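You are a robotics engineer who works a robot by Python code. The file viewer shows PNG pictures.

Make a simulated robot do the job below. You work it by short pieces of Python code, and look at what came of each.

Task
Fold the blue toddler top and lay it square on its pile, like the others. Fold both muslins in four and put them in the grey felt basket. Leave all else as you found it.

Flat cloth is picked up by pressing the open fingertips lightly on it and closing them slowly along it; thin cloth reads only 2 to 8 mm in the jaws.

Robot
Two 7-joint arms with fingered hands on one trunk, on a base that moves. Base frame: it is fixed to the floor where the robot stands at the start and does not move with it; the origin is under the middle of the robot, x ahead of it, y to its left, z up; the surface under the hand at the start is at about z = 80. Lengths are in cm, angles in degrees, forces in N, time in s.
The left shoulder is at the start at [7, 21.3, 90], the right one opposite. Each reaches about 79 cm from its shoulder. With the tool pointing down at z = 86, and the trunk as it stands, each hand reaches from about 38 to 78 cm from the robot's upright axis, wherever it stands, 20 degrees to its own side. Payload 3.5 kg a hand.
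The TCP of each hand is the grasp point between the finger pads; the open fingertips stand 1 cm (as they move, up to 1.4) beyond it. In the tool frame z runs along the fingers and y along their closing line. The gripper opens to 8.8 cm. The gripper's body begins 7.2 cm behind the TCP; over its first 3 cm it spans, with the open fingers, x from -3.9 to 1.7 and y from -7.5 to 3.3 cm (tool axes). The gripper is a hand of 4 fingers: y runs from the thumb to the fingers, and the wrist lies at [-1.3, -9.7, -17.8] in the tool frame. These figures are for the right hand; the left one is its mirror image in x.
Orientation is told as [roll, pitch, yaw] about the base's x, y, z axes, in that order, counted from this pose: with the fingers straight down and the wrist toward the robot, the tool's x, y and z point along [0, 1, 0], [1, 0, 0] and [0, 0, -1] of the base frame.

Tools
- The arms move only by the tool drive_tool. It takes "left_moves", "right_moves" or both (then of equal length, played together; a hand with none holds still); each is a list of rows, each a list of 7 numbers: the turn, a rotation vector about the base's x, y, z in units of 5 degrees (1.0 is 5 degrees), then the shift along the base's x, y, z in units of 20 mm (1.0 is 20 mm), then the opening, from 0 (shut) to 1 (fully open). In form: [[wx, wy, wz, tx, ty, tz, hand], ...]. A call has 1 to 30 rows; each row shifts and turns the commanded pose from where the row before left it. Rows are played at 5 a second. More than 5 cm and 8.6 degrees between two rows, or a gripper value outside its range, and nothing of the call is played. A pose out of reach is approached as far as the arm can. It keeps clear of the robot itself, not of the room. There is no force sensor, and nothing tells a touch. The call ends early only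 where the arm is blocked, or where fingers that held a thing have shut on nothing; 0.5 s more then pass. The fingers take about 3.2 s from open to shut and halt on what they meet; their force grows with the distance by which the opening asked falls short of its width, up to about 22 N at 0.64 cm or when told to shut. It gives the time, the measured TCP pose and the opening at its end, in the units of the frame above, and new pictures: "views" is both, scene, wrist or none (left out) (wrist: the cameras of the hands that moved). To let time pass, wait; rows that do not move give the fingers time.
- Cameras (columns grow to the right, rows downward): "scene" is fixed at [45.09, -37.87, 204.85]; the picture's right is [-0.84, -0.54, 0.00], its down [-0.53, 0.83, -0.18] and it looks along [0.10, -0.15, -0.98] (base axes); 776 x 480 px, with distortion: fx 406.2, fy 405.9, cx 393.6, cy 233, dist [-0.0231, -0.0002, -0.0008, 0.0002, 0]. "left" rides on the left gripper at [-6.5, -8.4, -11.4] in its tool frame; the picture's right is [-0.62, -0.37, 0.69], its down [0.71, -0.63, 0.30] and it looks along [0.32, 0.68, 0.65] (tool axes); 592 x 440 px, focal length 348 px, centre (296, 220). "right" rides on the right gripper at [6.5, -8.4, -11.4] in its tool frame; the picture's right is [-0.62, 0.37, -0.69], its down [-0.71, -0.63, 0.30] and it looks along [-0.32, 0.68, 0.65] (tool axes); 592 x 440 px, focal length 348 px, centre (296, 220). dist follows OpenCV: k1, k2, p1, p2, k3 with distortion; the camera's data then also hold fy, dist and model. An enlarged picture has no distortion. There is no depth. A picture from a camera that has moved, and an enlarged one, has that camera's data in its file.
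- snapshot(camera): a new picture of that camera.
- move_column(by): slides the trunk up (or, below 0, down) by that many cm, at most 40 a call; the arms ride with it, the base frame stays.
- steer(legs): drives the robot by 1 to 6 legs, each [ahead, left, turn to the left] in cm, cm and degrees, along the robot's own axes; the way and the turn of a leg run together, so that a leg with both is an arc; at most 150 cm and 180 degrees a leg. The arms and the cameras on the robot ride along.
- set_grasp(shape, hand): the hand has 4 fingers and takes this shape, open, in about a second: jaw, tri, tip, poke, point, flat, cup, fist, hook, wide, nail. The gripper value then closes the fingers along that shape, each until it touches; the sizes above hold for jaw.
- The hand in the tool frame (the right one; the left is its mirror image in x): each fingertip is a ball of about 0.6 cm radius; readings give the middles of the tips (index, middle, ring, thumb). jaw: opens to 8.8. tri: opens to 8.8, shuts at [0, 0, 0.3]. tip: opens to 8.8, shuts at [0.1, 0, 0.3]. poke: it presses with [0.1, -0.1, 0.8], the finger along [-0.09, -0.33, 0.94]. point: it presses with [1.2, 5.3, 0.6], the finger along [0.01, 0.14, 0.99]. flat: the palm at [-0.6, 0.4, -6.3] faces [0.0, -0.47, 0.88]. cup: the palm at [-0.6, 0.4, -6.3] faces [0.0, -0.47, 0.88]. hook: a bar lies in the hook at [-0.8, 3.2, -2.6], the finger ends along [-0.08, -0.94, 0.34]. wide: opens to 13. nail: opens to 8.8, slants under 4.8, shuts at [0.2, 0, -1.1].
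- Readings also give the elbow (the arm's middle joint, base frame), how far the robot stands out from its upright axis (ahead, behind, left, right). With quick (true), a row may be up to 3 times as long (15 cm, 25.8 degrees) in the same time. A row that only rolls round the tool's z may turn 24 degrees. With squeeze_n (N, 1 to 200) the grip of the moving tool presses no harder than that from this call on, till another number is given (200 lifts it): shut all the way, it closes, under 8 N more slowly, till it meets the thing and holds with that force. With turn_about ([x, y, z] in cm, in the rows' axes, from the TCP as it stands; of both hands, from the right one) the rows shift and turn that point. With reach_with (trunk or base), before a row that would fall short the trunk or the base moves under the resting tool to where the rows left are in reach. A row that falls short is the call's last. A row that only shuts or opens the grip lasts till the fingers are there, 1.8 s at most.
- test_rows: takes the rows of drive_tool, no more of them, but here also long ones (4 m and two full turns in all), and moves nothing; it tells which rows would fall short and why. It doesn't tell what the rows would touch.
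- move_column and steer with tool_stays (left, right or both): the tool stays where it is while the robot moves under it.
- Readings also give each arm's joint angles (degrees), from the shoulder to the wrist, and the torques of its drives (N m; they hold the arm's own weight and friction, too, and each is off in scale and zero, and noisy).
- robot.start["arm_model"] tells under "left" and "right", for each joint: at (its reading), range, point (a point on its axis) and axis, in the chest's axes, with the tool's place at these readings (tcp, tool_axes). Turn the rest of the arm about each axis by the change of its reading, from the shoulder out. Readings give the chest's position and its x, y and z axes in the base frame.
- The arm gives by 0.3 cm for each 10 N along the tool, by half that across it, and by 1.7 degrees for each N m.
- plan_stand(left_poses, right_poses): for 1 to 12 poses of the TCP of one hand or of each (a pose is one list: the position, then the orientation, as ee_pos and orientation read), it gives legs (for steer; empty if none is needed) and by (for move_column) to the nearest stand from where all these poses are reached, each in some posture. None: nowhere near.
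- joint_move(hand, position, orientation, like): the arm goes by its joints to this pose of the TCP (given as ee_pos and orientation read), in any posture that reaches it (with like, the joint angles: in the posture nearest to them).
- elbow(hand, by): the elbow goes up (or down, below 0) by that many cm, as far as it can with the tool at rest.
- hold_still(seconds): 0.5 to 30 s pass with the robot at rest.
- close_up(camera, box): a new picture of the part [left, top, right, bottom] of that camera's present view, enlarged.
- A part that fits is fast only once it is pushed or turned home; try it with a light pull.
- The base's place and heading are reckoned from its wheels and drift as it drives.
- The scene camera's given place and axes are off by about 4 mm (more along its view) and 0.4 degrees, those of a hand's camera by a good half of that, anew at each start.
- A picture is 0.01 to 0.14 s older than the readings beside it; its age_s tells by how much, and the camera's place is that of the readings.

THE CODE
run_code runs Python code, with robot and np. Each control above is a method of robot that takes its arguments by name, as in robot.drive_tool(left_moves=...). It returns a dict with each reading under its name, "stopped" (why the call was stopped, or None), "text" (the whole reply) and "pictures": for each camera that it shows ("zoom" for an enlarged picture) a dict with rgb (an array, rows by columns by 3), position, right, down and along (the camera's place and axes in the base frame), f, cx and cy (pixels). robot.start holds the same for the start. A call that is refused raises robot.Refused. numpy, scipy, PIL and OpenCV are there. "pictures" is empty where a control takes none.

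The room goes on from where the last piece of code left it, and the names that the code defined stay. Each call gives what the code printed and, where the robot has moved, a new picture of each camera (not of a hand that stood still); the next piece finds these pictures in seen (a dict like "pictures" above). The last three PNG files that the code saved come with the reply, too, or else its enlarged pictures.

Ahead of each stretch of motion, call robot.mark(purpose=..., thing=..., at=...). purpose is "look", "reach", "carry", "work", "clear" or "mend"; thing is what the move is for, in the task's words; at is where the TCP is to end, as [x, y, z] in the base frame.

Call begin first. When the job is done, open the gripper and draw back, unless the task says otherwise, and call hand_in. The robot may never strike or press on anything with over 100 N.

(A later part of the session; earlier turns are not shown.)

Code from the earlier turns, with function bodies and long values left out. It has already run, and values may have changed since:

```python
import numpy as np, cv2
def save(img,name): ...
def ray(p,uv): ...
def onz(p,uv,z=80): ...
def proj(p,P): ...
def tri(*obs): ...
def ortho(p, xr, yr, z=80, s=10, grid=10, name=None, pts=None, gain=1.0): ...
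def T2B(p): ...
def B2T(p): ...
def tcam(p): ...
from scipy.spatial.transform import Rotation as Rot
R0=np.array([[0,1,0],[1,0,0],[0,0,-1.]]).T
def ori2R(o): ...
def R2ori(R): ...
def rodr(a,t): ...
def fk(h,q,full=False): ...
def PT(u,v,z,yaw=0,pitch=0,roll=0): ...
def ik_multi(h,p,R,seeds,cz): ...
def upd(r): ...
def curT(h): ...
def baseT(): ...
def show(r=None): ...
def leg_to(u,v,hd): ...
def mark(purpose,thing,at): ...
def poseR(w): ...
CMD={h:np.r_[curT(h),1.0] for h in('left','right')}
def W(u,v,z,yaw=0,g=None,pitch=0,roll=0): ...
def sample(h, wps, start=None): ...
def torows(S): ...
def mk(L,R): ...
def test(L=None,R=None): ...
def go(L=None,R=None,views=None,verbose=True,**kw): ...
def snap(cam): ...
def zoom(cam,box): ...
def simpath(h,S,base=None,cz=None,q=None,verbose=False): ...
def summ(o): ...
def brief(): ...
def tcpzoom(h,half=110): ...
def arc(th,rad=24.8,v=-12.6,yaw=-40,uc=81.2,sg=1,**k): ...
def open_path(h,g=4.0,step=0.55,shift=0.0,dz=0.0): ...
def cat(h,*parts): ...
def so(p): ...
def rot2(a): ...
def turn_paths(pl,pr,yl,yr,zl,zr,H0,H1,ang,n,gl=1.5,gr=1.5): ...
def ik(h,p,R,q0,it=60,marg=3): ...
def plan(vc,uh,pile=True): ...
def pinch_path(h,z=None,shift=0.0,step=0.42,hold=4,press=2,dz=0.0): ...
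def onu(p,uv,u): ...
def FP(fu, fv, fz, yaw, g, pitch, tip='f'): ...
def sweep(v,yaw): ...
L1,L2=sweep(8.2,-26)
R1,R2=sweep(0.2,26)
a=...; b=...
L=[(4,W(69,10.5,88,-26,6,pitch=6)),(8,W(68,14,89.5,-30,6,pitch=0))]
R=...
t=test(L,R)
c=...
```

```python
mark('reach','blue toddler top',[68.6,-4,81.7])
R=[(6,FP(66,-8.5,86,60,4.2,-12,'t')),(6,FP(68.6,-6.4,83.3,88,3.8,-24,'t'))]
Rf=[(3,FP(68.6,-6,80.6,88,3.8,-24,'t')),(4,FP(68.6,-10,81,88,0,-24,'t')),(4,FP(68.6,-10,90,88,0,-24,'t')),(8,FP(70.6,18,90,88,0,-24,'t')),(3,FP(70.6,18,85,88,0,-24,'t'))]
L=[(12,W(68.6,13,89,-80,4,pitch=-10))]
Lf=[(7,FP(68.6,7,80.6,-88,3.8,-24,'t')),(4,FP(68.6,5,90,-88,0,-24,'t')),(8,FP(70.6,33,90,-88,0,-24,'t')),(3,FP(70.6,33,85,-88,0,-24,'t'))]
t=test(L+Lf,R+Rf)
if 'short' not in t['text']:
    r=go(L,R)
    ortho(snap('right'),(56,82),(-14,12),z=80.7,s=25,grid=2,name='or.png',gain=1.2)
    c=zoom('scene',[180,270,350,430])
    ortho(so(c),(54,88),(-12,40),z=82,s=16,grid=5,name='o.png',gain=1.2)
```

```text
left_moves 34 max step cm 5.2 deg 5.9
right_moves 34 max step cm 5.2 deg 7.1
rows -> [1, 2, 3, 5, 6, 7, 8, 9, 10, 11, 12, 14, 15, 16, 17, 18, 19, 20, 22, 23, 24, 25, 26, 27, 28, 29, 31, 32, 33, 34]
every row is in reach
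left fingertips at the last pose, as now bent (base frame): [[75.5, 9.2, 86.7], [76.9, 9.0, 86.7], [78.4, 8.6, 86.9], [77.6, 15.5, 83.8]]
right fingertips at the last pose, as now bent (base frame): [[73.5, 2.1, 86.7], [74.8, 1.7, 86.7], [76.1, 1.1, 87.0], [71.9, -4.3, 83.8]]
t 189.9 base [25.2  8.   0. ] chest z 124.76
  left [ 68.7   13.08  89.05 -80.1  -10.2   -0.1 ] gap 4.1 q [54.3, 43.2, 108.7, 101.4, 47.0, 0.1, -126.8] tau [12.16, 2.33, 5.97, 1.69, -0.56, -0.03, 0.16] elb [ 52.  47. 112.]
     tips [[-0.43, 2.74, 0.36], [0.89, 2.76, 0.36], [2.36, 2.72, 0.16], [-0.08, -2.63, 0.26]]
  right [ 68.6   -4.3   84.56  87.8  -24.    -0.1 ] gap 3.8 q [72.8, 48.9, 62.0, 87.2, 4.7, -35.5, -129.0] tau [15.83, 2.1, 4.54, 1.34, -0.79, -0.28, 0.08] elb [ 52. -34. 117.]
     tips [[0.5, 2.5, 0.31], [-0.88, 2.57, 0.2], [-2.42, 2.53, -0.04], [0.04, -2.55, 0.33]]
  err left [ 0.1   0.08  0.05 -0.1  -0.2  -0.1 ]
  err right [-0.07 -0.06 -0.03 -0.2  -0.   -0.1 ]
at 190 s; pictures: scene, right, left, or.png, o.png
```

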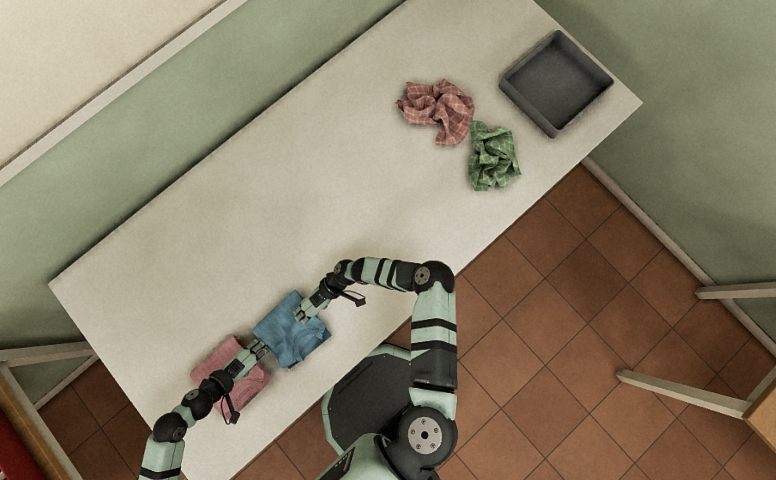

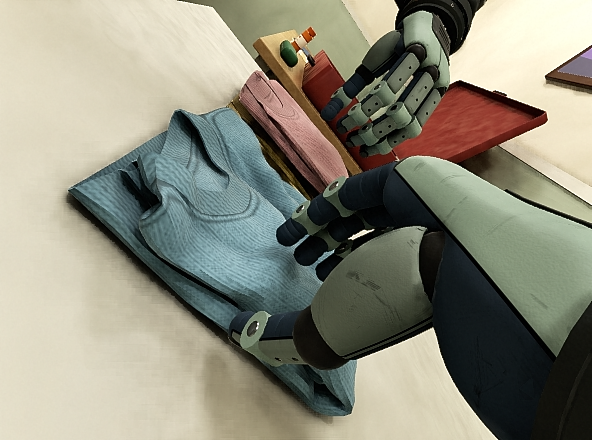

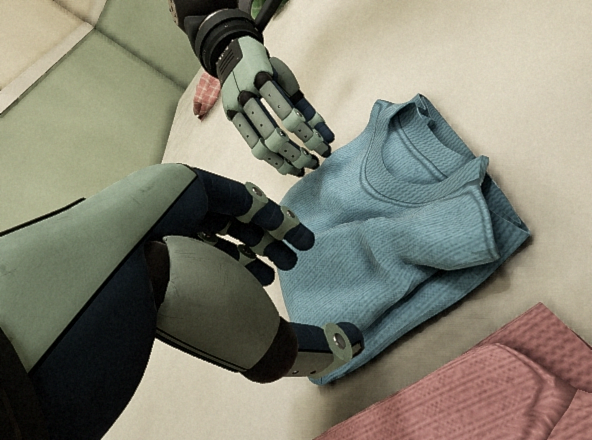

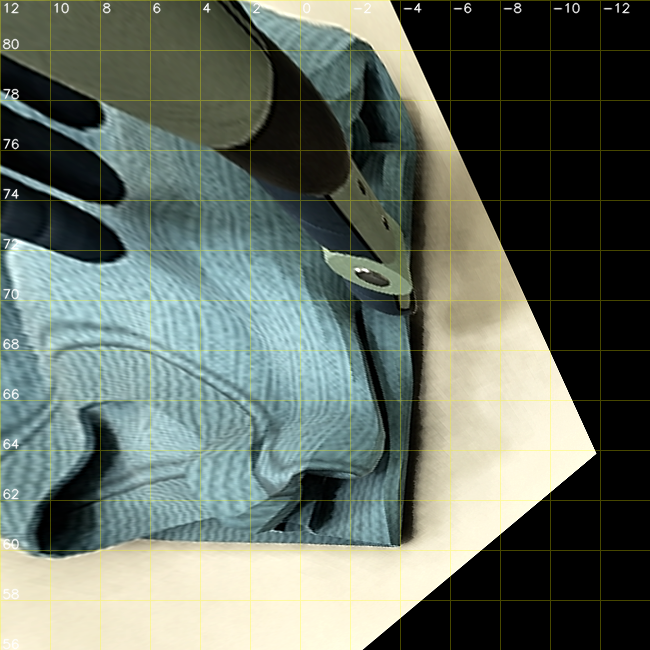

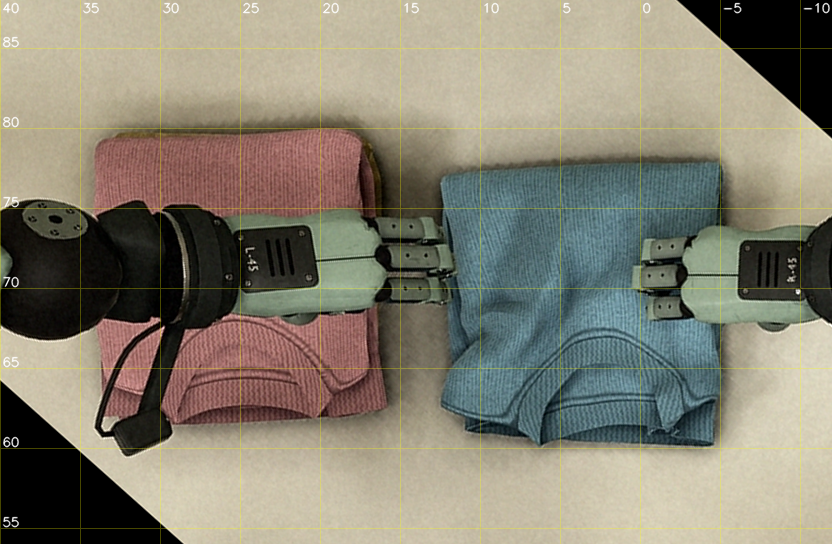

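```python
r=go(None,[(5,FP(68.8,-5.8,80.55,89,3.8,-25,'t'))]);
a=zoom('right',[120,150,400,420]);b=zoom('left',[220,60,460,280])
```

```text
t 191.4 base [25.2  8.   0. ] chest z 124.79
  left [ 68.63  13.04  89.08 -80.1  -10.2   -0.1 ] gap 4.1 q [54.3, 43.2, 108.7, 101.2, 47.0, 0.1, -126.9] tau [12.4, 2.15, 5.39, 1.12, -0.58, -0.17, 0.11] elb [ 52.  47. 112.]
     tips [[-0.43, 2.74, 0.36], [0.89, 2.76, 0.36], [2.36, 2.72, 0.16], [-0.08, -2.63, 0.26]]
  right [ 68.86  -3.82  82.27  88.9  -25.    -0.4 ] gap 3.8 q [69.1, 45.1, 61.9, 80.7, 1.7, -38.6, -129.7] tau [12.44, 0.61, 2.6, 0.97, -0.12, 0.52, -0.1] elb [ 53. -32. 115.]
     tips [[0.5, 2.5, 0.31], [-0.88, 2.57, 0.2], [-2.42, 2.53, -0.04], [0.15, -2.44, 0.18]]
  err right [ 0.03 -0.16  0.39 -0.1  -0.   -0.4 ]
at 191 s; pictures: scene, right, 258_zoom.png, 259_zoom.png
```

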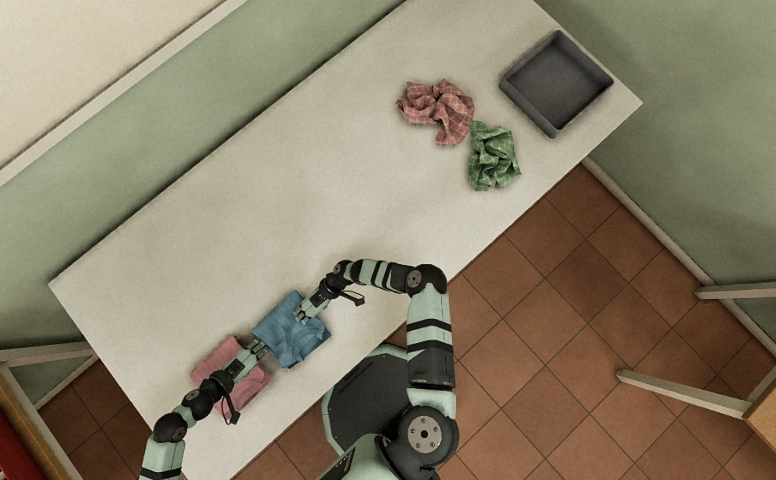

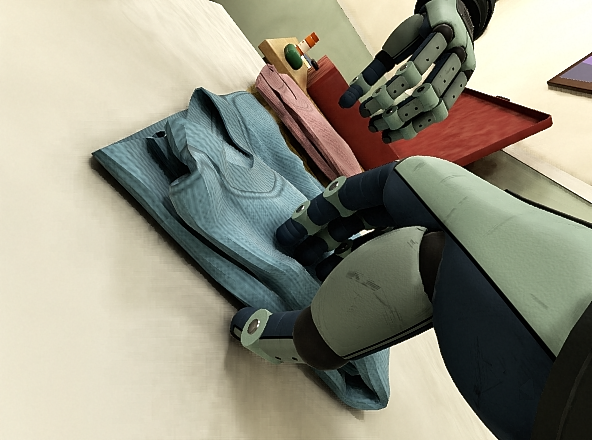

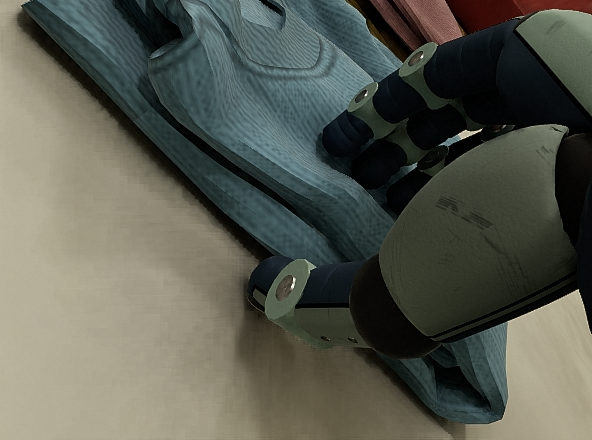

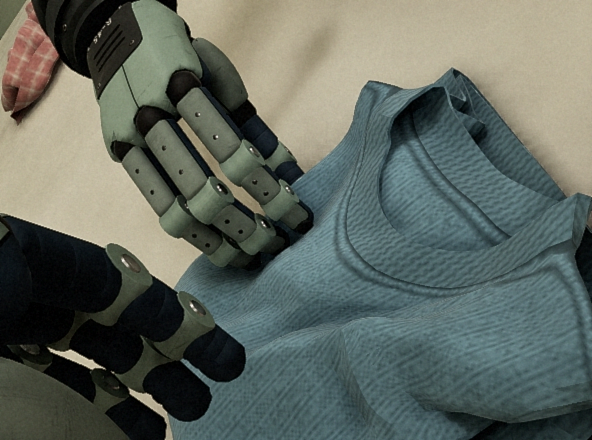

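```python
def scoop(h,fu,fv,tz,yaw,p0,p1,g0,step=0.42,hold=4,gmin=1.0,back=0.0):
    # fingers stay at (fu,fv); thumb stays at height tz and slides toward them
    S=[];n=int(round(g0/step));y=np.array([np.cos(np.radians(yaw)),np.sin(np.radians(yaw))])
    for k in range(n+1):
        g=g0*(1-k/n);ge=max(g,gmin);p=p0+(p1-p0)*k/n
        f=np.array([fu,fv])-y*back*k/n
        t=f-y*(ge+1.2)*np.cos(np.radians(p))
        w=FP(t[0],t[1],tz,yaw,ge,p,'t');w[6]=g/8.8;S.append(w)
    return np.array(S+[S[-1]]*hold)
mark('work','blue toddler top',[68.8,-1.5,81.7])
Sx=scoop('right',68.9,0.3,80.8,89,-17,-25,5.2,back=0.4)
R=np.vstack([sample('right',[(3,FP(68.8,-5.8,80.8,89,5.2,-25,'t')),(3,Sx[0])]),Sx[1:]])
r=go(None,R,squeeze_n=16)
a=zoom('right',[120,150,400,420]);b=zoom('left',[220,60,460,280])
```

```text
t 195.9 base [25.2  8.   0. ] chest z 124.78
  left [ 68.66  13.09  89.09 -80.1  -10.2   -0.1 ] gap 4.1 q [54.3, 43.2, 108.7, 101.3, 47.0, 0.1, -126.8] tau [12.03, 2.37, 5.5, 1.54, -0.68, -0.09, 0.11] elb [ 52.  47. 112.]
     tips [[-0.43, 2.74, 0.36], [0.89, 2.76, 0.36], [2.36, 2.72, 0.16], [-0.08, -2.63, 0.26]]
  right [ 68.89  -1.18  81.87  89.   -25.4   -0.1 ] gap 0.8 q [68.3, 41.8, 61.8, 80.3, 0.1, -36.4, -128.0] tau [13.03, 1.58, 2.51, 0.14, 0.18, 0.35, 0.03] elb [ 54. -31. 115.]
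     tips [[0.48, 0.86, 0.24], [-0.87, 0.88, 0.17], [-2.38, 0.54, 0.08], [0.17, -0.9, 0.13]]
  err right [ 0.02  0.05  0.33  0.   -0.4  -0.1 ]
at 197 s; pictures: scene, right, 262_zoom.png, 263_zoom.png
```

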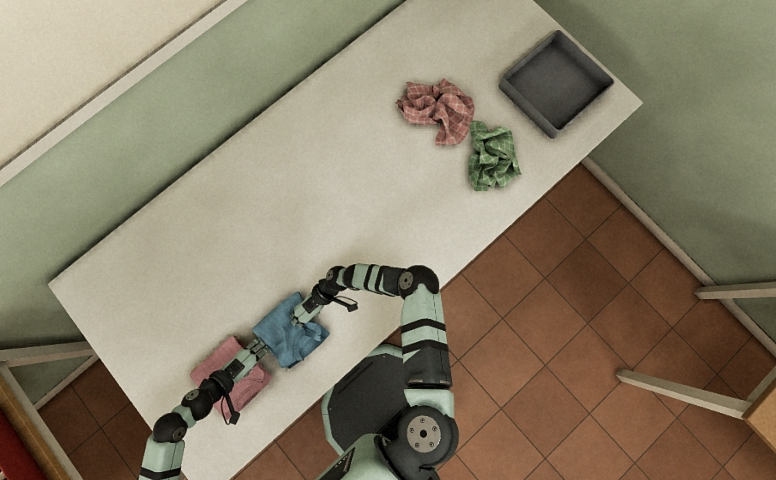

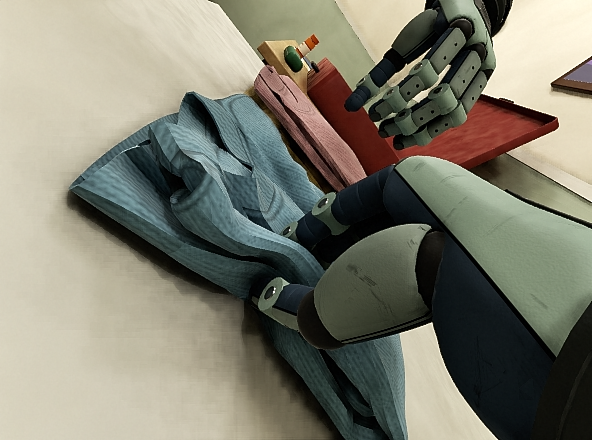

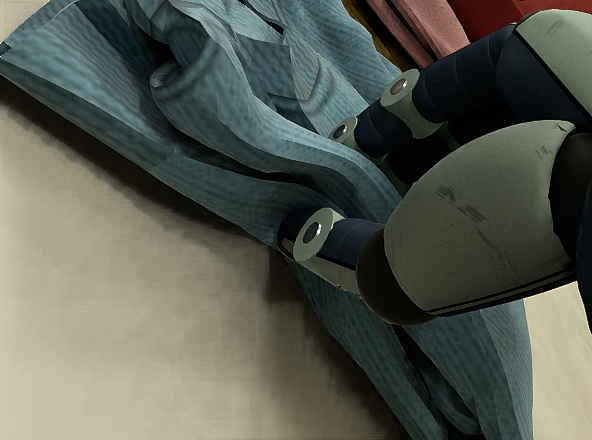

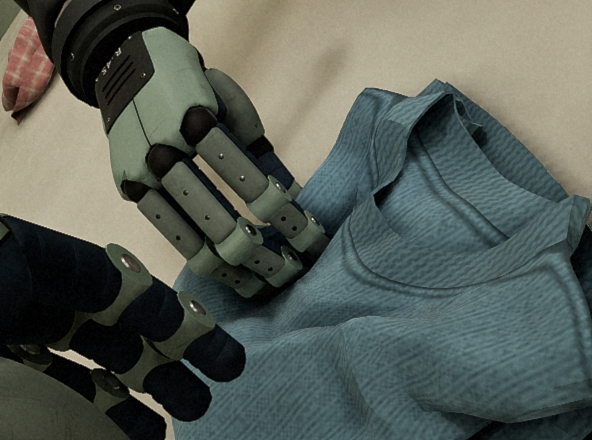

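```python
r0=CMD['right'].copy()
R=[(3,r0+np.array([0,-0.8,1.6,0,0,0,0])),(6,r0+np.array([0,-6.5,1.9,0,0,0,0]))]
L=[(9,FP(68.6,9,86,-88,5.2,-22,'t'))]
t=test(L,R)
if 'short' not in t['text']:
    r=go(L,R)
    a=zoom('right',[60,100,420,430])
    ortho(snap('left'),(56,82),(-10,20),z=80.7,s=25,grid=2,name='ol.png',gain=1.2)
    c=zoom('scene',[180,270,350,430])
    ortho(so(c),(54,88),(-16,36),z=81,s=16,grid=5,name='o.png',gain=1.2)
    save(a['rgb'],'a.png')
```

```text
left_moves 9 max step cm 1.2 deg 2.4
right_moves 9 max step cm 1.3 deg 0.0
every row is in reach
left fingertips at the last pose, as now bent (base frame): [[66.8, -14.9, 88.3], [68.2, -15.3, 88.3], [69.5, -15.5, 88.4], [68.5, -10.2, 86.2]]
right fingertips at the last pose, as now bent (base frame): [[64.0, -25.0, 83.5], [65.3, -25.4, 83.5], [66.6, -26.1, 83.6], [63.9, -26.7, 83.0]]
t 199.7 base [25.2  8.   0. ] chest z 124.77
  left [ 68.81   6.17  87.56 -87.8  -21.7    0.  ] gap 5.12 q [51.8, 33.9, 105.8, 90.0, 39.0, -10.9, -137.0] tau [12.65, 2.32, 5.36, 2.07, -0.63, -0.2, 0.13] elb [ 53.  43. 109.]
     tips [[-0.53, 3.23, 0.27], [0.93, 3.21, 0.29], [2.41, 3.14, 0.05], [0.13, -3.17, 0.28]]
  right [ 68.82  -7.86  83.42  88.9  -25.1    0.1 ] gap 0.42 q [71.3, 49.8, 60.8, 80.6, 3.4, -43.8, -131.2] tau [15.79, 1.67, 4.26, 0.27, -0.72, -0.34, 0.08] elb [ 52. -34. 117.]
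     tips [[0.6, 0.82, 0.39], [-0.91, 0.66, 0.32], [-2.31, 0.32, 0.09], [0.23, -0.85, 0.25]]
  err left [0.11 0.02 0.08 0.2  0.3  0.  ]
  err right [-0.05 -0.14 -0.02 -0.1  -0.1   0.1 ]
at 200 s; pictures: scene, right, left, ol.png, o.png, a.png
```

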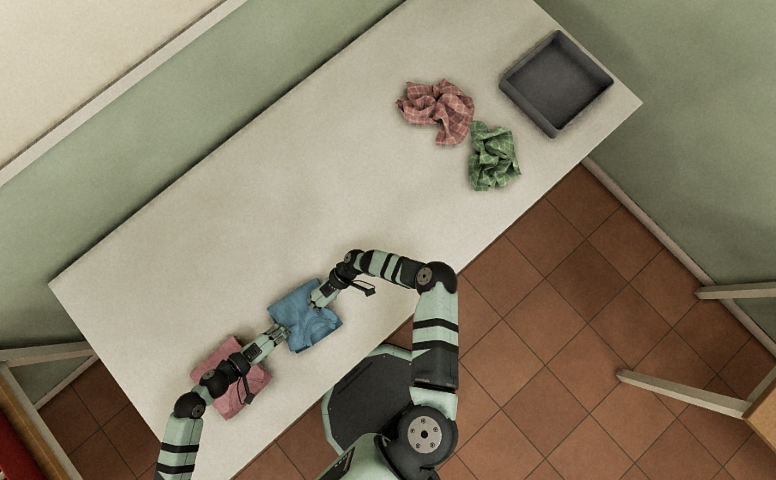

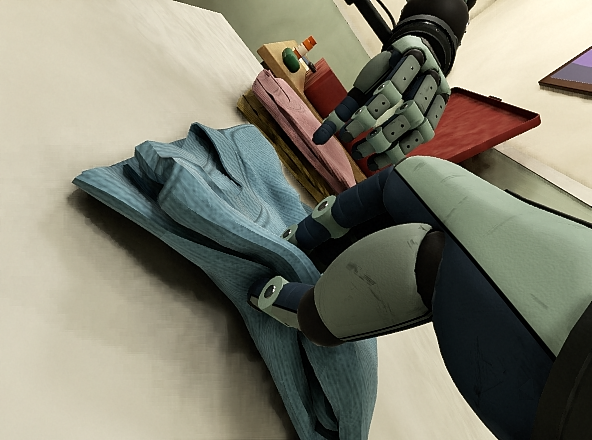

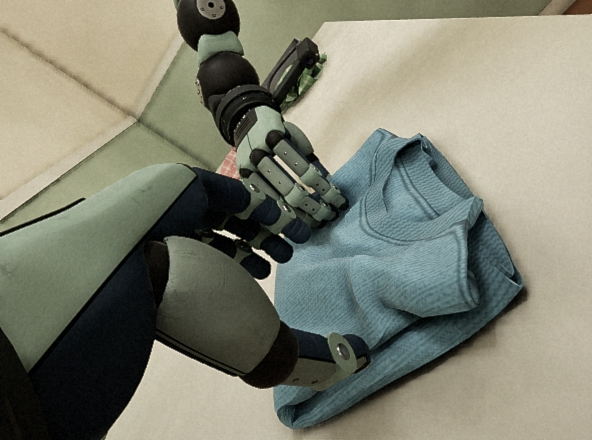

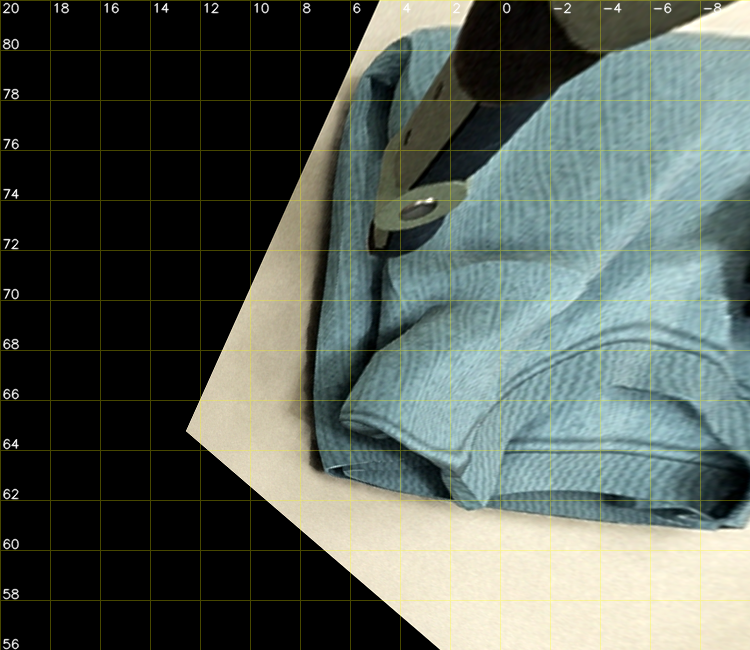

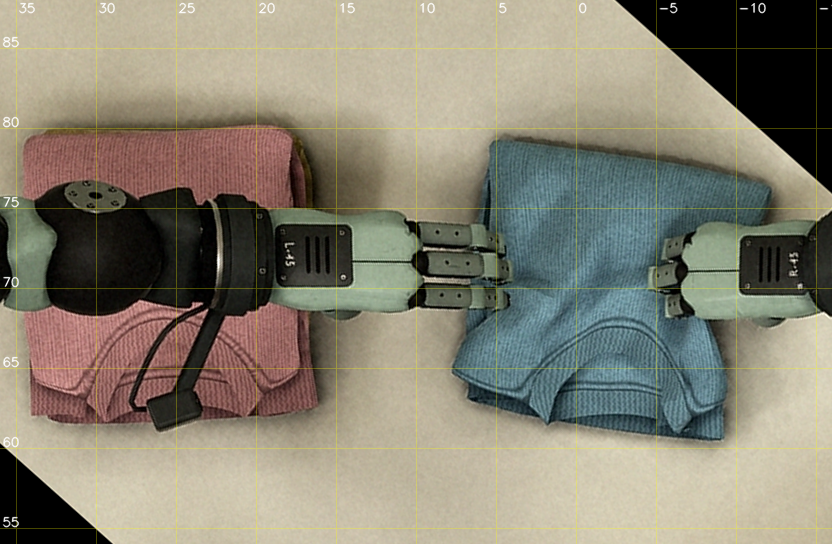

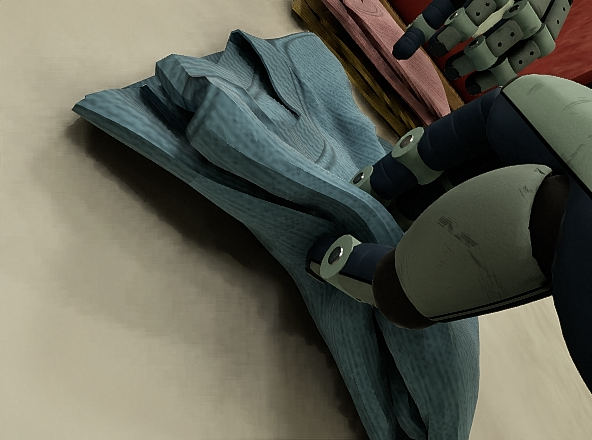

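```python
mark('reach','blue toddler top',[70.6,5.3,82])
L=[(3,FP(70.9,8.5,83.5,-94,5.2,-20,'t')),(5,FP(70.9,8.3,80.65,-95,5.2,-17,'t'))]
t=test(L,None)
if 'short' not in t['text']:
    r=go(L,None)
    a=zoom('left',[200,130,520,430])
```

```text
left_moves 8 max step cm 1.5 deg 2.9
every row is in reach
left fingertips at the last pose, as now bent (base frame): [[68.0, -16.6, 82.6], [69.3, -17.1, 82.6], [70.7, -17.5, 82.9], [70.7, -11.1, 80.7]]
t 202.0 base [25.2  8.   0. ] chest z 124.77
  left [ 70.72   5.39  81.92 -94.7  -17.1   -0.2 ] gap 5.12 q [56.2, 22.3, 98.1, 68.0, 42.8, -19.9, -147.5] tau [13.73, 1.18, 4.57, 1.1, -0.48, -0.33, 0.09] elb [ 56.  38. 109.]
     tips [[-0.53, 3.23, 0.27], [0.93, 3.21, 0.29], [2.41, 3.14, 0.05], [0.13, -3.17, 0.28]]
  right [ 68.85  -7.81  83.43  88.9  -25.1    0.2 ] gap 0.28 q [71.3, 49.8, 60.8, 80.7, 3.4, -43.8, -131.2] tau [15.08, 1.88, 4.23, 0.52, -0.8, -0.36, 0.01] elb [ 52. -34. 117.]
     tips [[0.6, 0.82, 0.39], [-1.02, 0.64, 0.31], [-2.31, 0.32, 0.09], [0.23, -0.85, 0.25]]
  err left [ 0.08  0.05  0.05  0.3  -0.1  -0.2 ]
at 202 s; pictures: scene, left, 273_zoom.png
```

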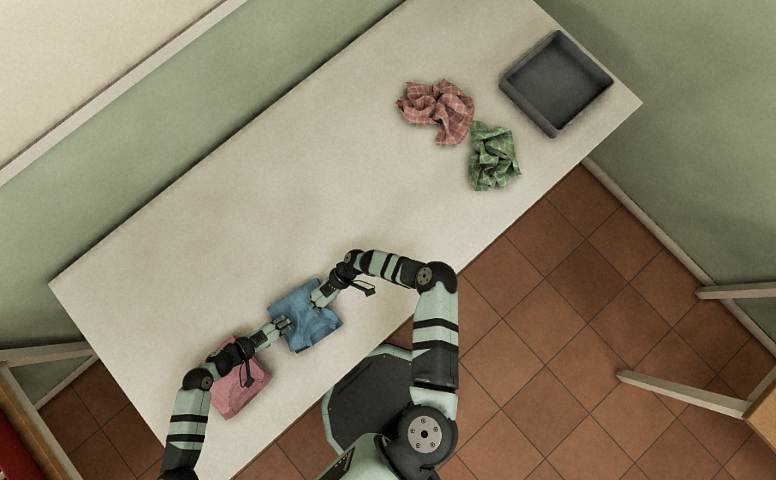

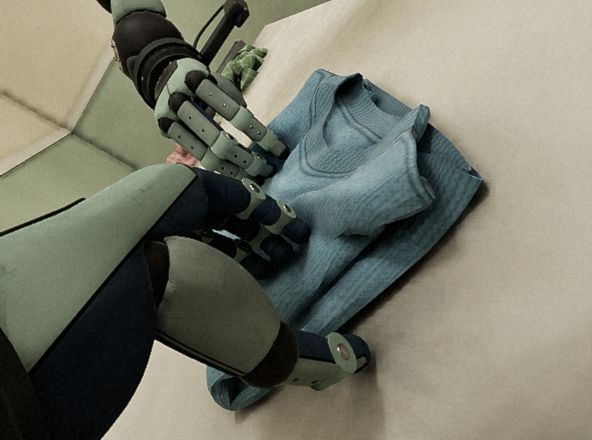

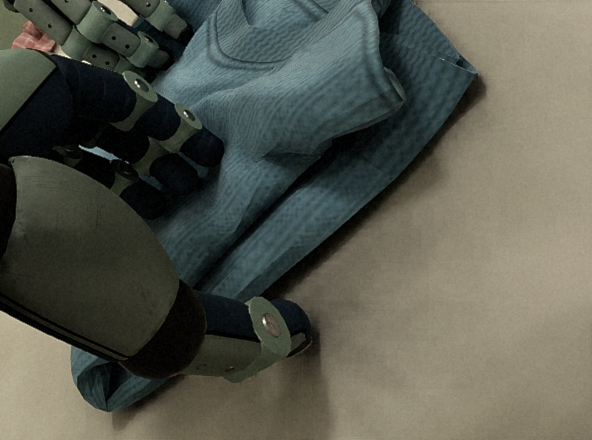

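```python
mark('work','blue toddler top',[70.4,3.4,81.3])
Sx=scoop('left',70.37,2.2,80.42,-95,-17,-25,5.2,back=0.4)
L=np.vstack([sample('left',[(2,Sx[0])]),Sx[1:]])
r=go(L,None,squeeze_n=16,verbose=False);brief()
a=zoom('left',[200,130,520,430])
l0=CMD['left'].copy();r0=CMD['right'].copy();print(l0,r0)
mark('carry','blue toddler top',[70.5,31,86])
r=go([(3,W(l0[0]-0.1,l0[1]+0.2,83.2,-94)),(4,W(l0[0]-0.6,l0[1]+0.8,86.8,-92))],[(3,W(r0[0]+0.1,r0[1],83.8,89)),(4,W(r0[0]+0.7,r0[1],87.2,90))],verbose=False);brief()
b=zoom('left',[200,30,590,430]);c=zoom('right',[10,60,420,430])
```

```text
left err [ 0.15  0.05  0.2  -0.1   0.3   0.1 ] z 81.36 gap 1.1 tau [12.47, 0.6, 3.23, 0.63, -0.05, 0.14, 0.09] tips [[-0.54, 1.3, 0.28], [0.79, 1.19, 0.19], [2.31, 0.87, 0.08], [-0.14, -0.29, -0.02]]
  right err [-0.03 -0.08  0.   -0.1  -0.1   0.1 ] z 83.44 gap 0.28 tau [15.05, 2.09, 4.2, 0.52, -0.8, -0.38, 0.02] tips [[0.6, 0.82, 0.39], [-1.02, 0.64, 0.31], [-2.31, 0.32, 0.09], [0.23, -0.85, 0.25]]
[ 70.5028013    3.71792581  81.15677242 -95.         -25.           0.           0.        ] [ 68.87340735  -7.72349197  83.43677242  89.         -25.           0.           0.        ]
Traceback (most recent call last):
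  File "code76", line 9, in <module>
    r=go([(3,W(l0[0]-0.1,l0[1]+0.2,83.2,-94)),(4,W(l0[0]-0.6,l0[1]+0.8,86.8,-92))],[(3,W(r0[0]+0.1,r0[1],83.8,89)),(4,W(r0[0]+0.7,r0[1],87.2,90))],verbose=False);brief()
  File "code10", line 46, in go
    assert np.linalg.norm(a[:,3:6],axis=1).max()*2<=5 and np.linalg.norm(a[:,:3],axis=1).max()*5<=8.6,(h,np.linalg.norm(a[:,3:6],axis=1).max()*2,np.linalg.norm(a[:,:3],axis=1).max()*5)
           ^^^^^^^^^^^^^^^^^^^^^^^^^^^^^^^^^^^^^^^^^^^^^^^^^^^^^^^^^^^^^^^^^^^^^^^^^^^^^^^^^^^^^^^^^^
AssertionError: ('left', np.float64(1.2178887324064835), np.float64(12.043441326410056))
at 206 s; pictures: scene, left, 276_zoom.png
```

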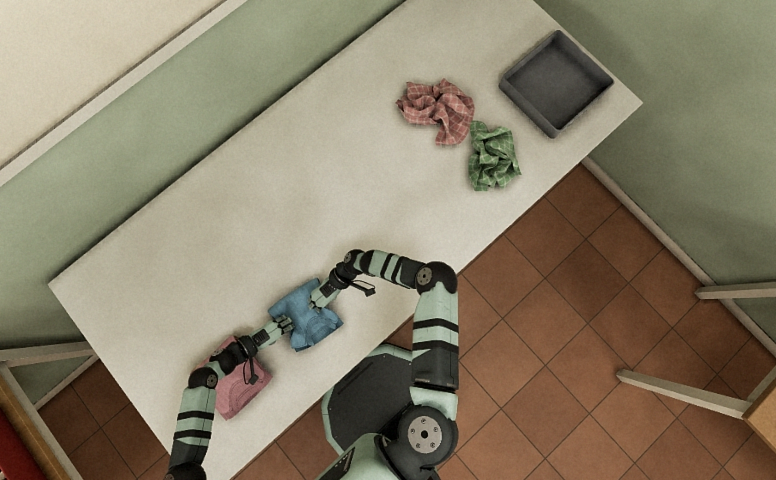

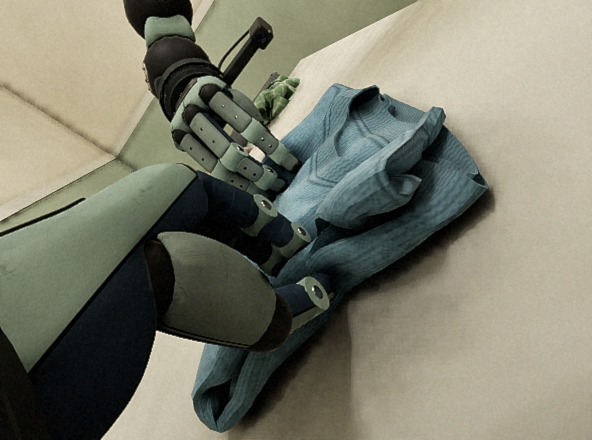

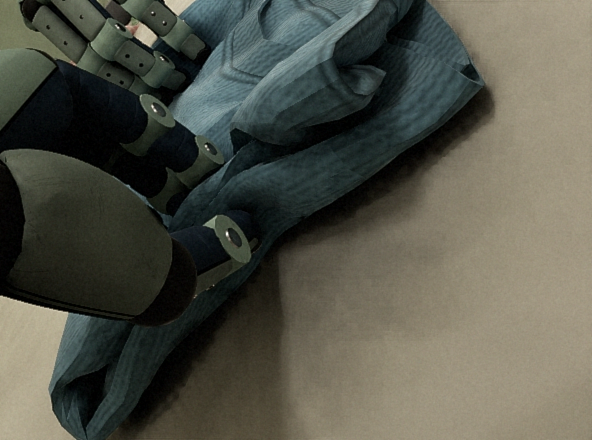

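```python
r=go([(3,W(70.4,3.8,83.2,-94,pitch=-25)),(5,W(69.8,4.0,88,-90,pitch=-25))],[(3,W(69,-7.7,83.8,89,pitch=-25)),(5,W(69.7,-7.6,88.4,91,pitch=-25))],verbose=False);brief()
b=zoom('left',[150,30,590,440]);c=zoom('right',[10,60,440,440])
s=zoom('scene',[180,260,360,430])
```

```text
left err [0.17 0.04 0.01 0.1  0.   0.  ] z 88.01 gap 1.1 tau [12.94, 1.01, 5.06, 1.65, -0.63, -0.43, 0.08] tips [[-0.54, 1.3, 0.28], [0.79, 1.19, 0.19], [2.35, 0.86, 0.1], [-0.14, -0.29, -0.02]]
  right err [-0.05 -0.05  0.03 -0.3  -0.4   0.  ] z 88.43 gap 0.28 tau [16.05, 1.65, 4.58, 0.68, -0.81, -0.3, 0.01] tips [[0.6, 0.82, 0.39], [-1.02, 0.64, 0.31], [-2.31, 0.32, 0.09], [0.23, -0.85, 0.25]]
at 208 s; pictures: scene, right, left, 279_zoom.png, 280_zoom.png, 281_zoom.png
```

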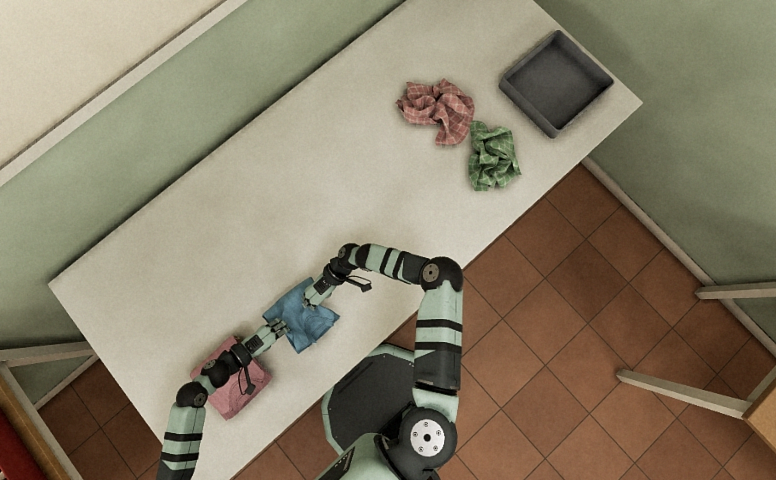

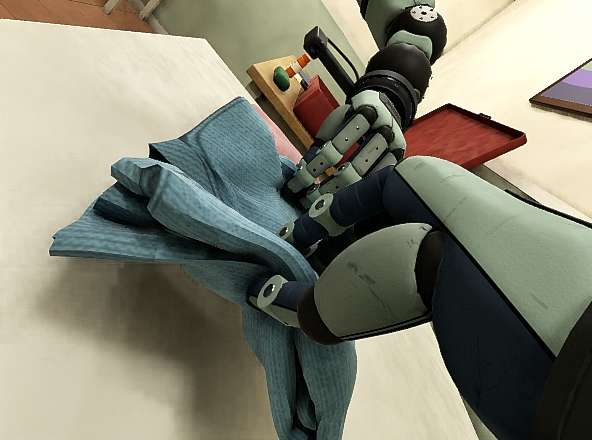

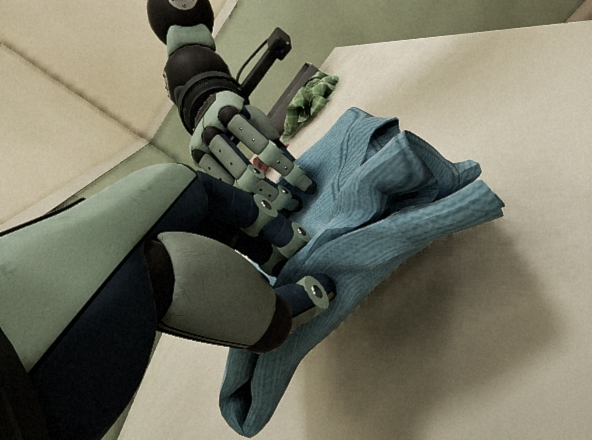

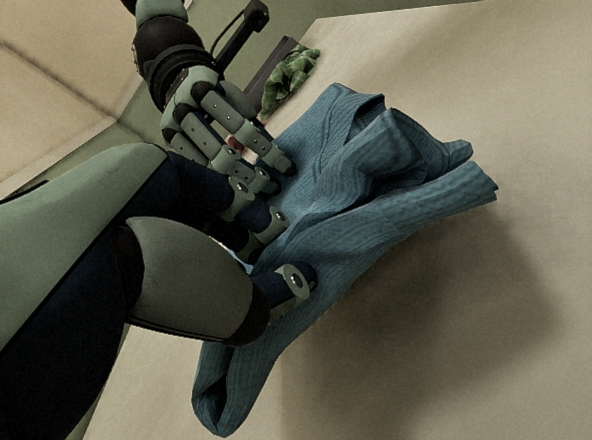

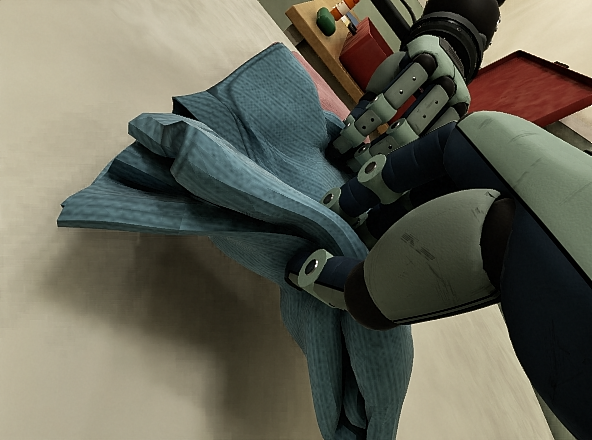

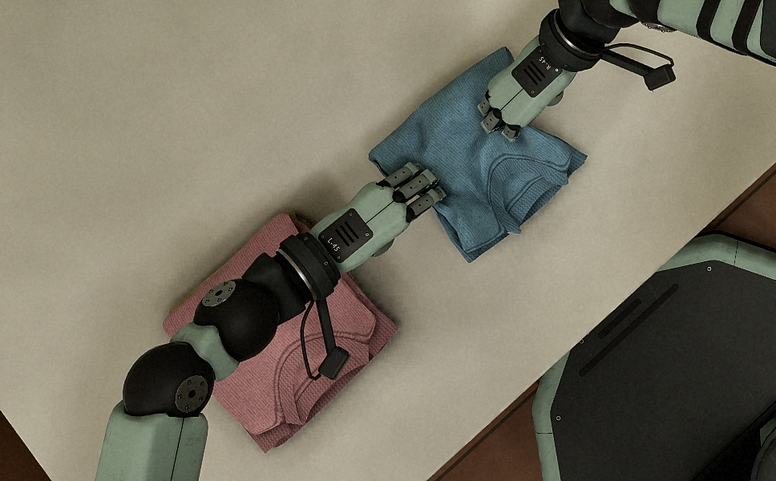

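```python
ortho(so(s),(54,88),(-16,14),z=87,s=18,grid=5,name='o0.png',gain=1.2)
L=[(3,W(69.9,5.5,91,-90,pitch=-25)),(11,W(70.7,30.9,91,-90,pitch=-25))]
R=[(3,W(69.8,-6.1,91.4,91,pitch=-25)),(11,W(70.7,19.3,91.4,91,pitch=-25))]
t=test(L+[(4,W(70.7,30.9,85,-90,pitch=-25))],R+[(4,W(70.7,19.3,85,91,pitch=-25))])
if 'short' not in t['text']:
    r=go(L,R)
    s=zoom('scene',[150,300,310,450])
    ortho(so(s),(54,88),(8,42),z=90,s=18,grid=5,name='o.png',gain=1.2)
```

```text
left_moves 18 max step cm 3.3 deg 0.0
right_moves 18 max step cm 3.3 deg 0.0
every row is in reach
left fingertips at the last pose, as now bent (base frame): [[75.7, 9.7, 85.3], [77.0, 9.4, 85.4], [78.5, 9.4, 85.3], [76.4, 11.1, 84.9]]
right fingertips at the last pose, as now bent (base frame): [[72.9, 0.6, 85.0], [74.4, 0.0, 85.0], [75.5, -0.8, 85.1], [72.8, -1.1, 84.4]]
t 212.0 base [25.2  8.   0. ] chest z 124.89
  left [ 70.74  30.95  91.03 -90.   -25.2    0.1 ] gap 1.1 q [61.3, 56.4, 102.5, 73.0, 56.0, -48.8, -160.2] tau [11.73, 4.78, 5.47, 0.26, -0.2, -0.31, 0.17] elb [ 49.  52. 116.]
     tips [[-0.54, 1.3, 0.28], [0.79, 1.19, 0.19], [2.35, 0.86, 0.1], [-0.14, -0.29, -0.02]]
  right [ 70.65  19.19  91.38  90.6  -25.4    0.1 ] gap 0.28 q [76.0, 19.4, 71.3, 83.1, 8.9, -18.1, -112.7] tau [18.95, -0.36, 5.46, 0.94, -1.2, -0.24, 0.02] elb [ 60. -21. 117.]
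     tips [[0.6, 0.82, 0.39], [-1.02, 0.64, 0.31], [-2.31, 0.32, 0.09], [0.23, -0.85, 0.25]]
  err left [ 0.04  0.05  0.03  0.   -0.2   0.1 ]
  err right [-0.05 -0.11 -0.02 -0.4  -0.4   0.1 ]
at 213 s; pictures: scene, right, left, o0.png, o.png
```

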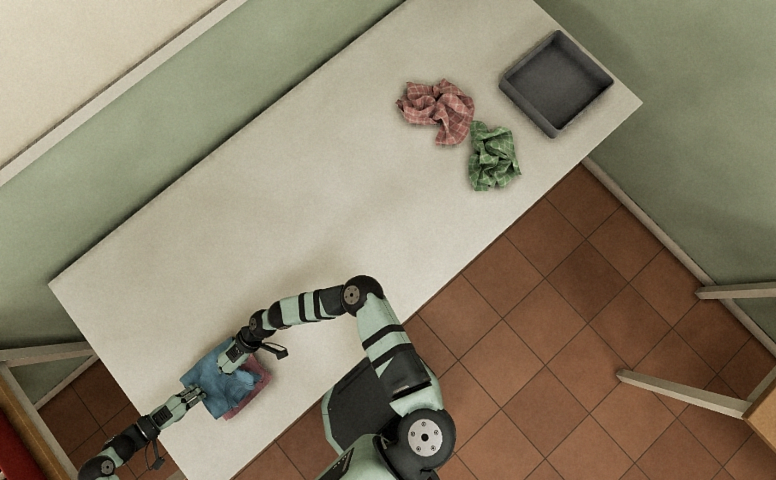

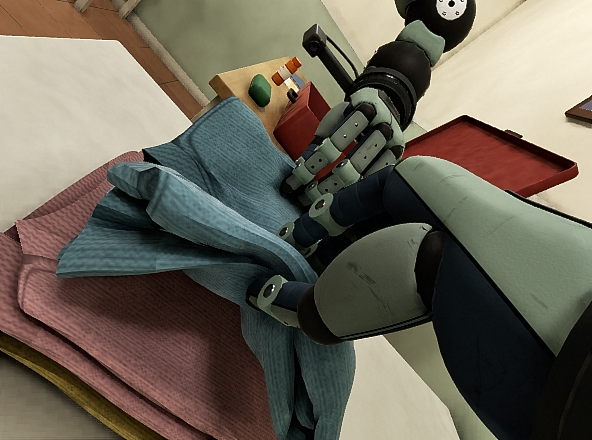

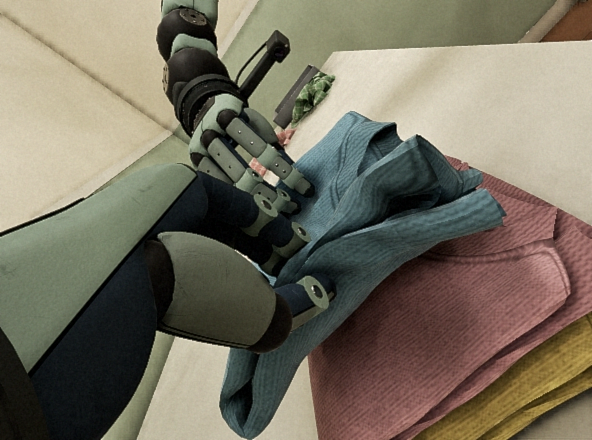

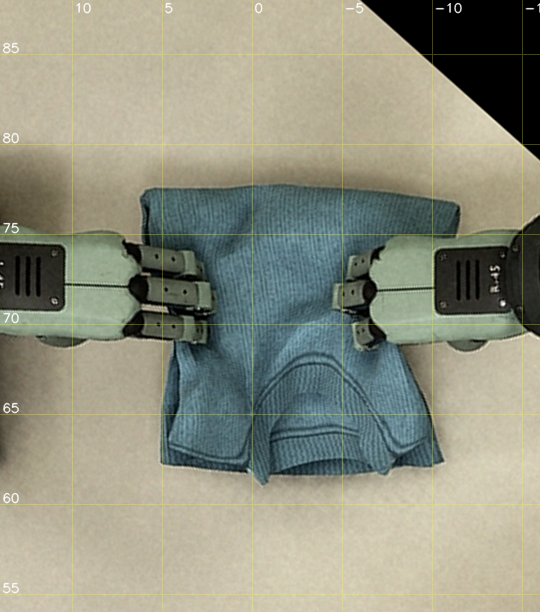

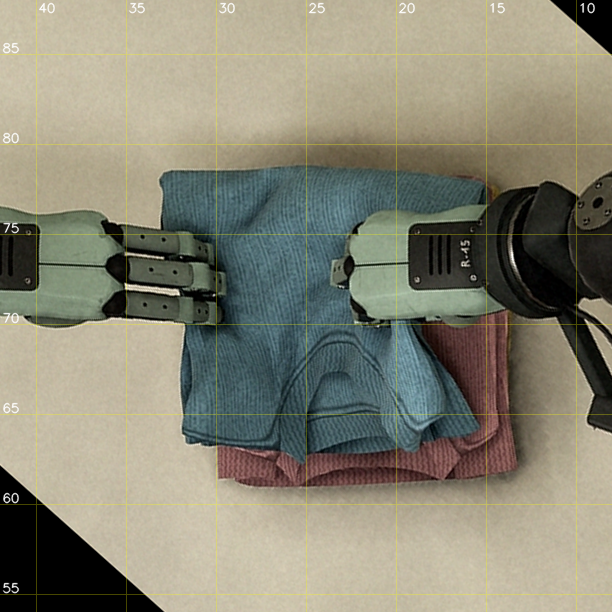

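```python
L=[(8,W(70.75,31.3,85.4,-90,pitch=-25))]
R=[(8,W(70.85,19.5,85.8,91,pitch=-25))]
r=go(L,R,verbose=False);brief()
b=zoom('left',[150,30,590,440]);c=zoom('right',[10,60,440,440])
s=zoom('scene',[150,300,310,450])
ortho(so(s),(54,88),(8,42),z=85,s=18,grid=5,name='o.png',gain=1.2)
save(b['rgb'],'b.png');save(c['rgb'],'c.png')
```

```text
left err [ 0.05 -0.05  0.83 -0.4  -0.7   0.7 ] z 86.23 gap 1.07 tau [6.37, 2.86, 0.08, -2.06, 0.61, 1.99, -0.03] tips [[-0.46, 1.3, 0.48], [0.79, 1.19, 0.19], [2.25, 0.9, 0.06], [-0.23, -0.15, -0.09]]
  right err [-0.04 -0.11  1.09  0.2  -0.9  -1.  ] z 86.89 gap 0.3 tau [10.09, 0.68, -0.45, -0.94, 2.12, 1.13, -0.07] tips [[0.6, 0.82, 0.39], [-1.02, 0.64, 0.31], [-2.31, 0.32, 0.09], [0.23, -0.85, 0.25]]
at 217 s; pictures: scene, right, left, o.png, b.png, c.png
```

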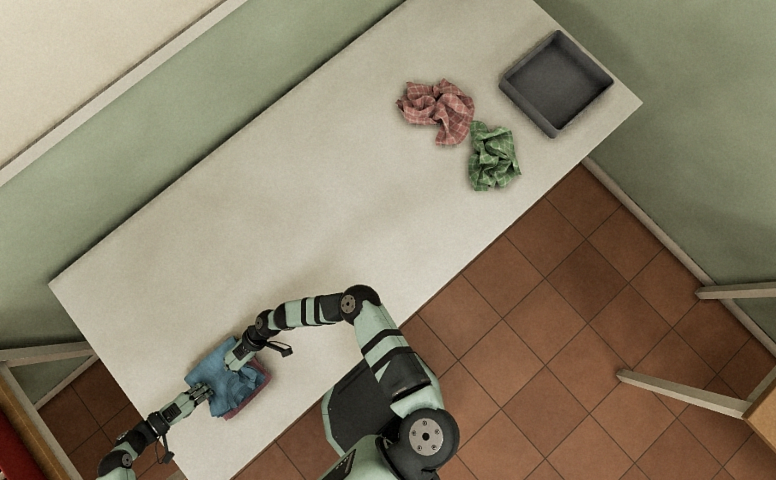

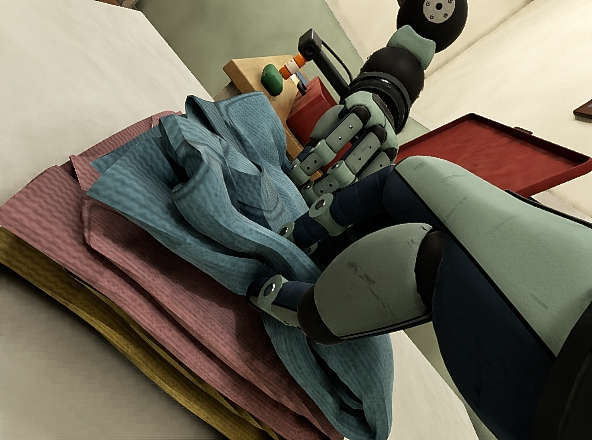

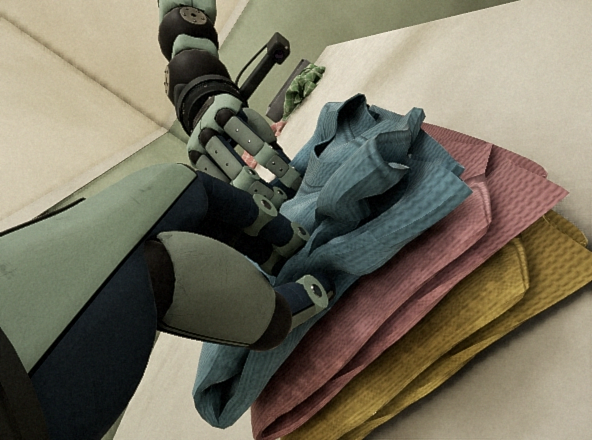

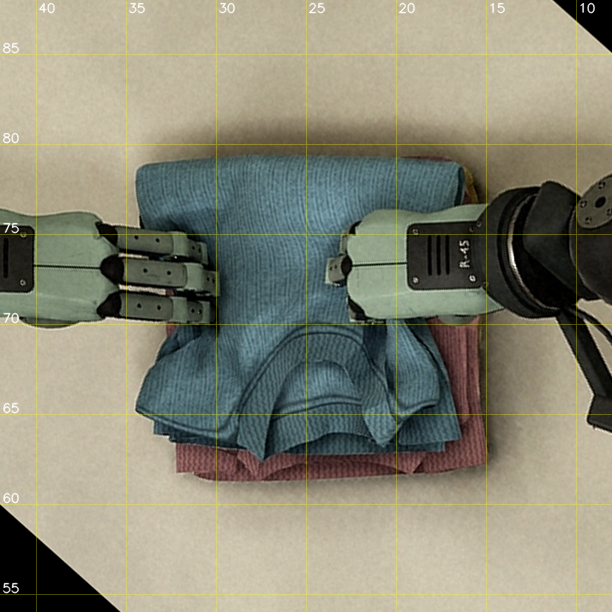

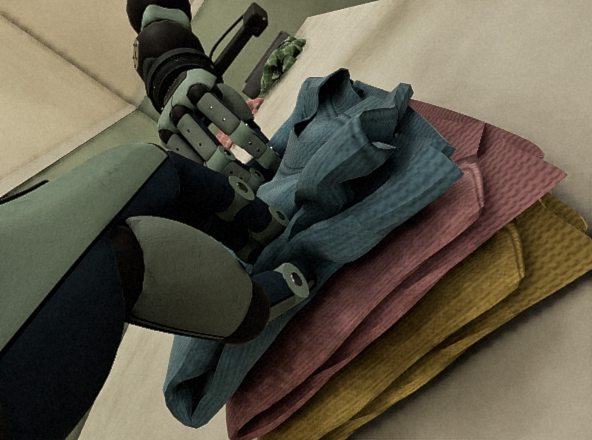

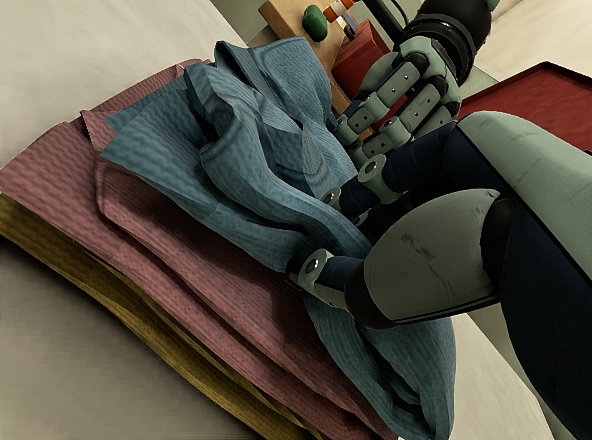

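```python
mark('clear','blue toddler top',[70,38,94])
SL=scoop('left',70.45,30.2,85.55,-90,-20,-25,5.0,hold=0)[::-1]
SR=scoop('right',70.55,20.5,86.1,91,-20,-25,5.0,hold=0)[::-1]
SL=SL[[0,2,4,5,6,7,8,9,10,11,12]];SR=SR[[0,2,4,5,6,7,8,9,10,11,12]]
L=cat('left',[(2,SL[0])],lambda:SL,[(1,SL[-1]),(4,W(70.4,35,90.5,-88,5.5,pitch=-18)),(8,W(64,36,96,-50,5.5,pitch=0))])
R=cat('right',[(2,SR[0])],lambda:SR,[(1,SR[-1]),(4,W(70.4,15.5,91,88,5.5,pitch=-18)),(8,W(70,0,95,45,5.5,pitch=0))])
t=test(L,R)
if 'short' not in t['text']:
    r=go(L,R)
    s=zoom('scene',[170,315,290,435])
    ortho(so(s),(56,86),(10,40),z=86.5,s=22,grid=5,name='o.png',gain=1.2)
```

```text
left_moves 25 max step cm 1.5 deg 7.5
right_moves 25 max step cm 2.8 deg 8.3
every row is in reach
left fingertips at the last pose, as now bent (base frame): [[71.5, 16.1, 95.6], [72.7, 16.8, 95.8], [73.8, 17.6, 95.9], [71.1, 17.6, 96.0]]
right fingertips at the last pose, as now bent (base frame): [[67.8, -17.9, 94.6], [68.5, -19.4, 94.7], [68.7, -20.7, 95.0], [66.5, -19.1, 94.8]]
t 222.6 base [25.2  8.   0. ] chest z 124.75
  left [ 64.02  36.03  95.97 -49.9   -0.2   -0.  ] gap 5.55 q [78.1, 86.6, 89.6, 124.0, 44.0, -1.9, -105.1] tau [6.02, 2.42, 5.21, -0.63, -0.71, 0.1, 0.05] elb [ 37.  58. 124.]
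     tips [[-0.53, 3.3, 0.4], [0.95, 3.35, 0.44], [2.37, 3.36, -0.01], [-0.02, -3.42, 0.34]]
  right [69.99  0.   94.98 44.9  -0.3  -0.1 ] gap 5.55 q [94.1, 43.9, 69.6, 119.7, 38.4, 22.5, -69.4] tau [15.07, 0.14, 5.27, 0.51, -0.84, 0.2, 0.01] elb [ 55. -32. 125.]
     tips [[0.53, 3.29, 0.3], [-0.87, 3.39, 0.29], [-2.34, 3.28, 0.0], [0.09, -3.37, 0.22]]
  err left [ 0.02  0.03 -0.03  0.1  -0.2  -0.  ]
  err right [-0.01  0.   -0.02 -0.1  -0.3  -0.1 ]
at 223 s; pictures: scene, right, left, o.png
```

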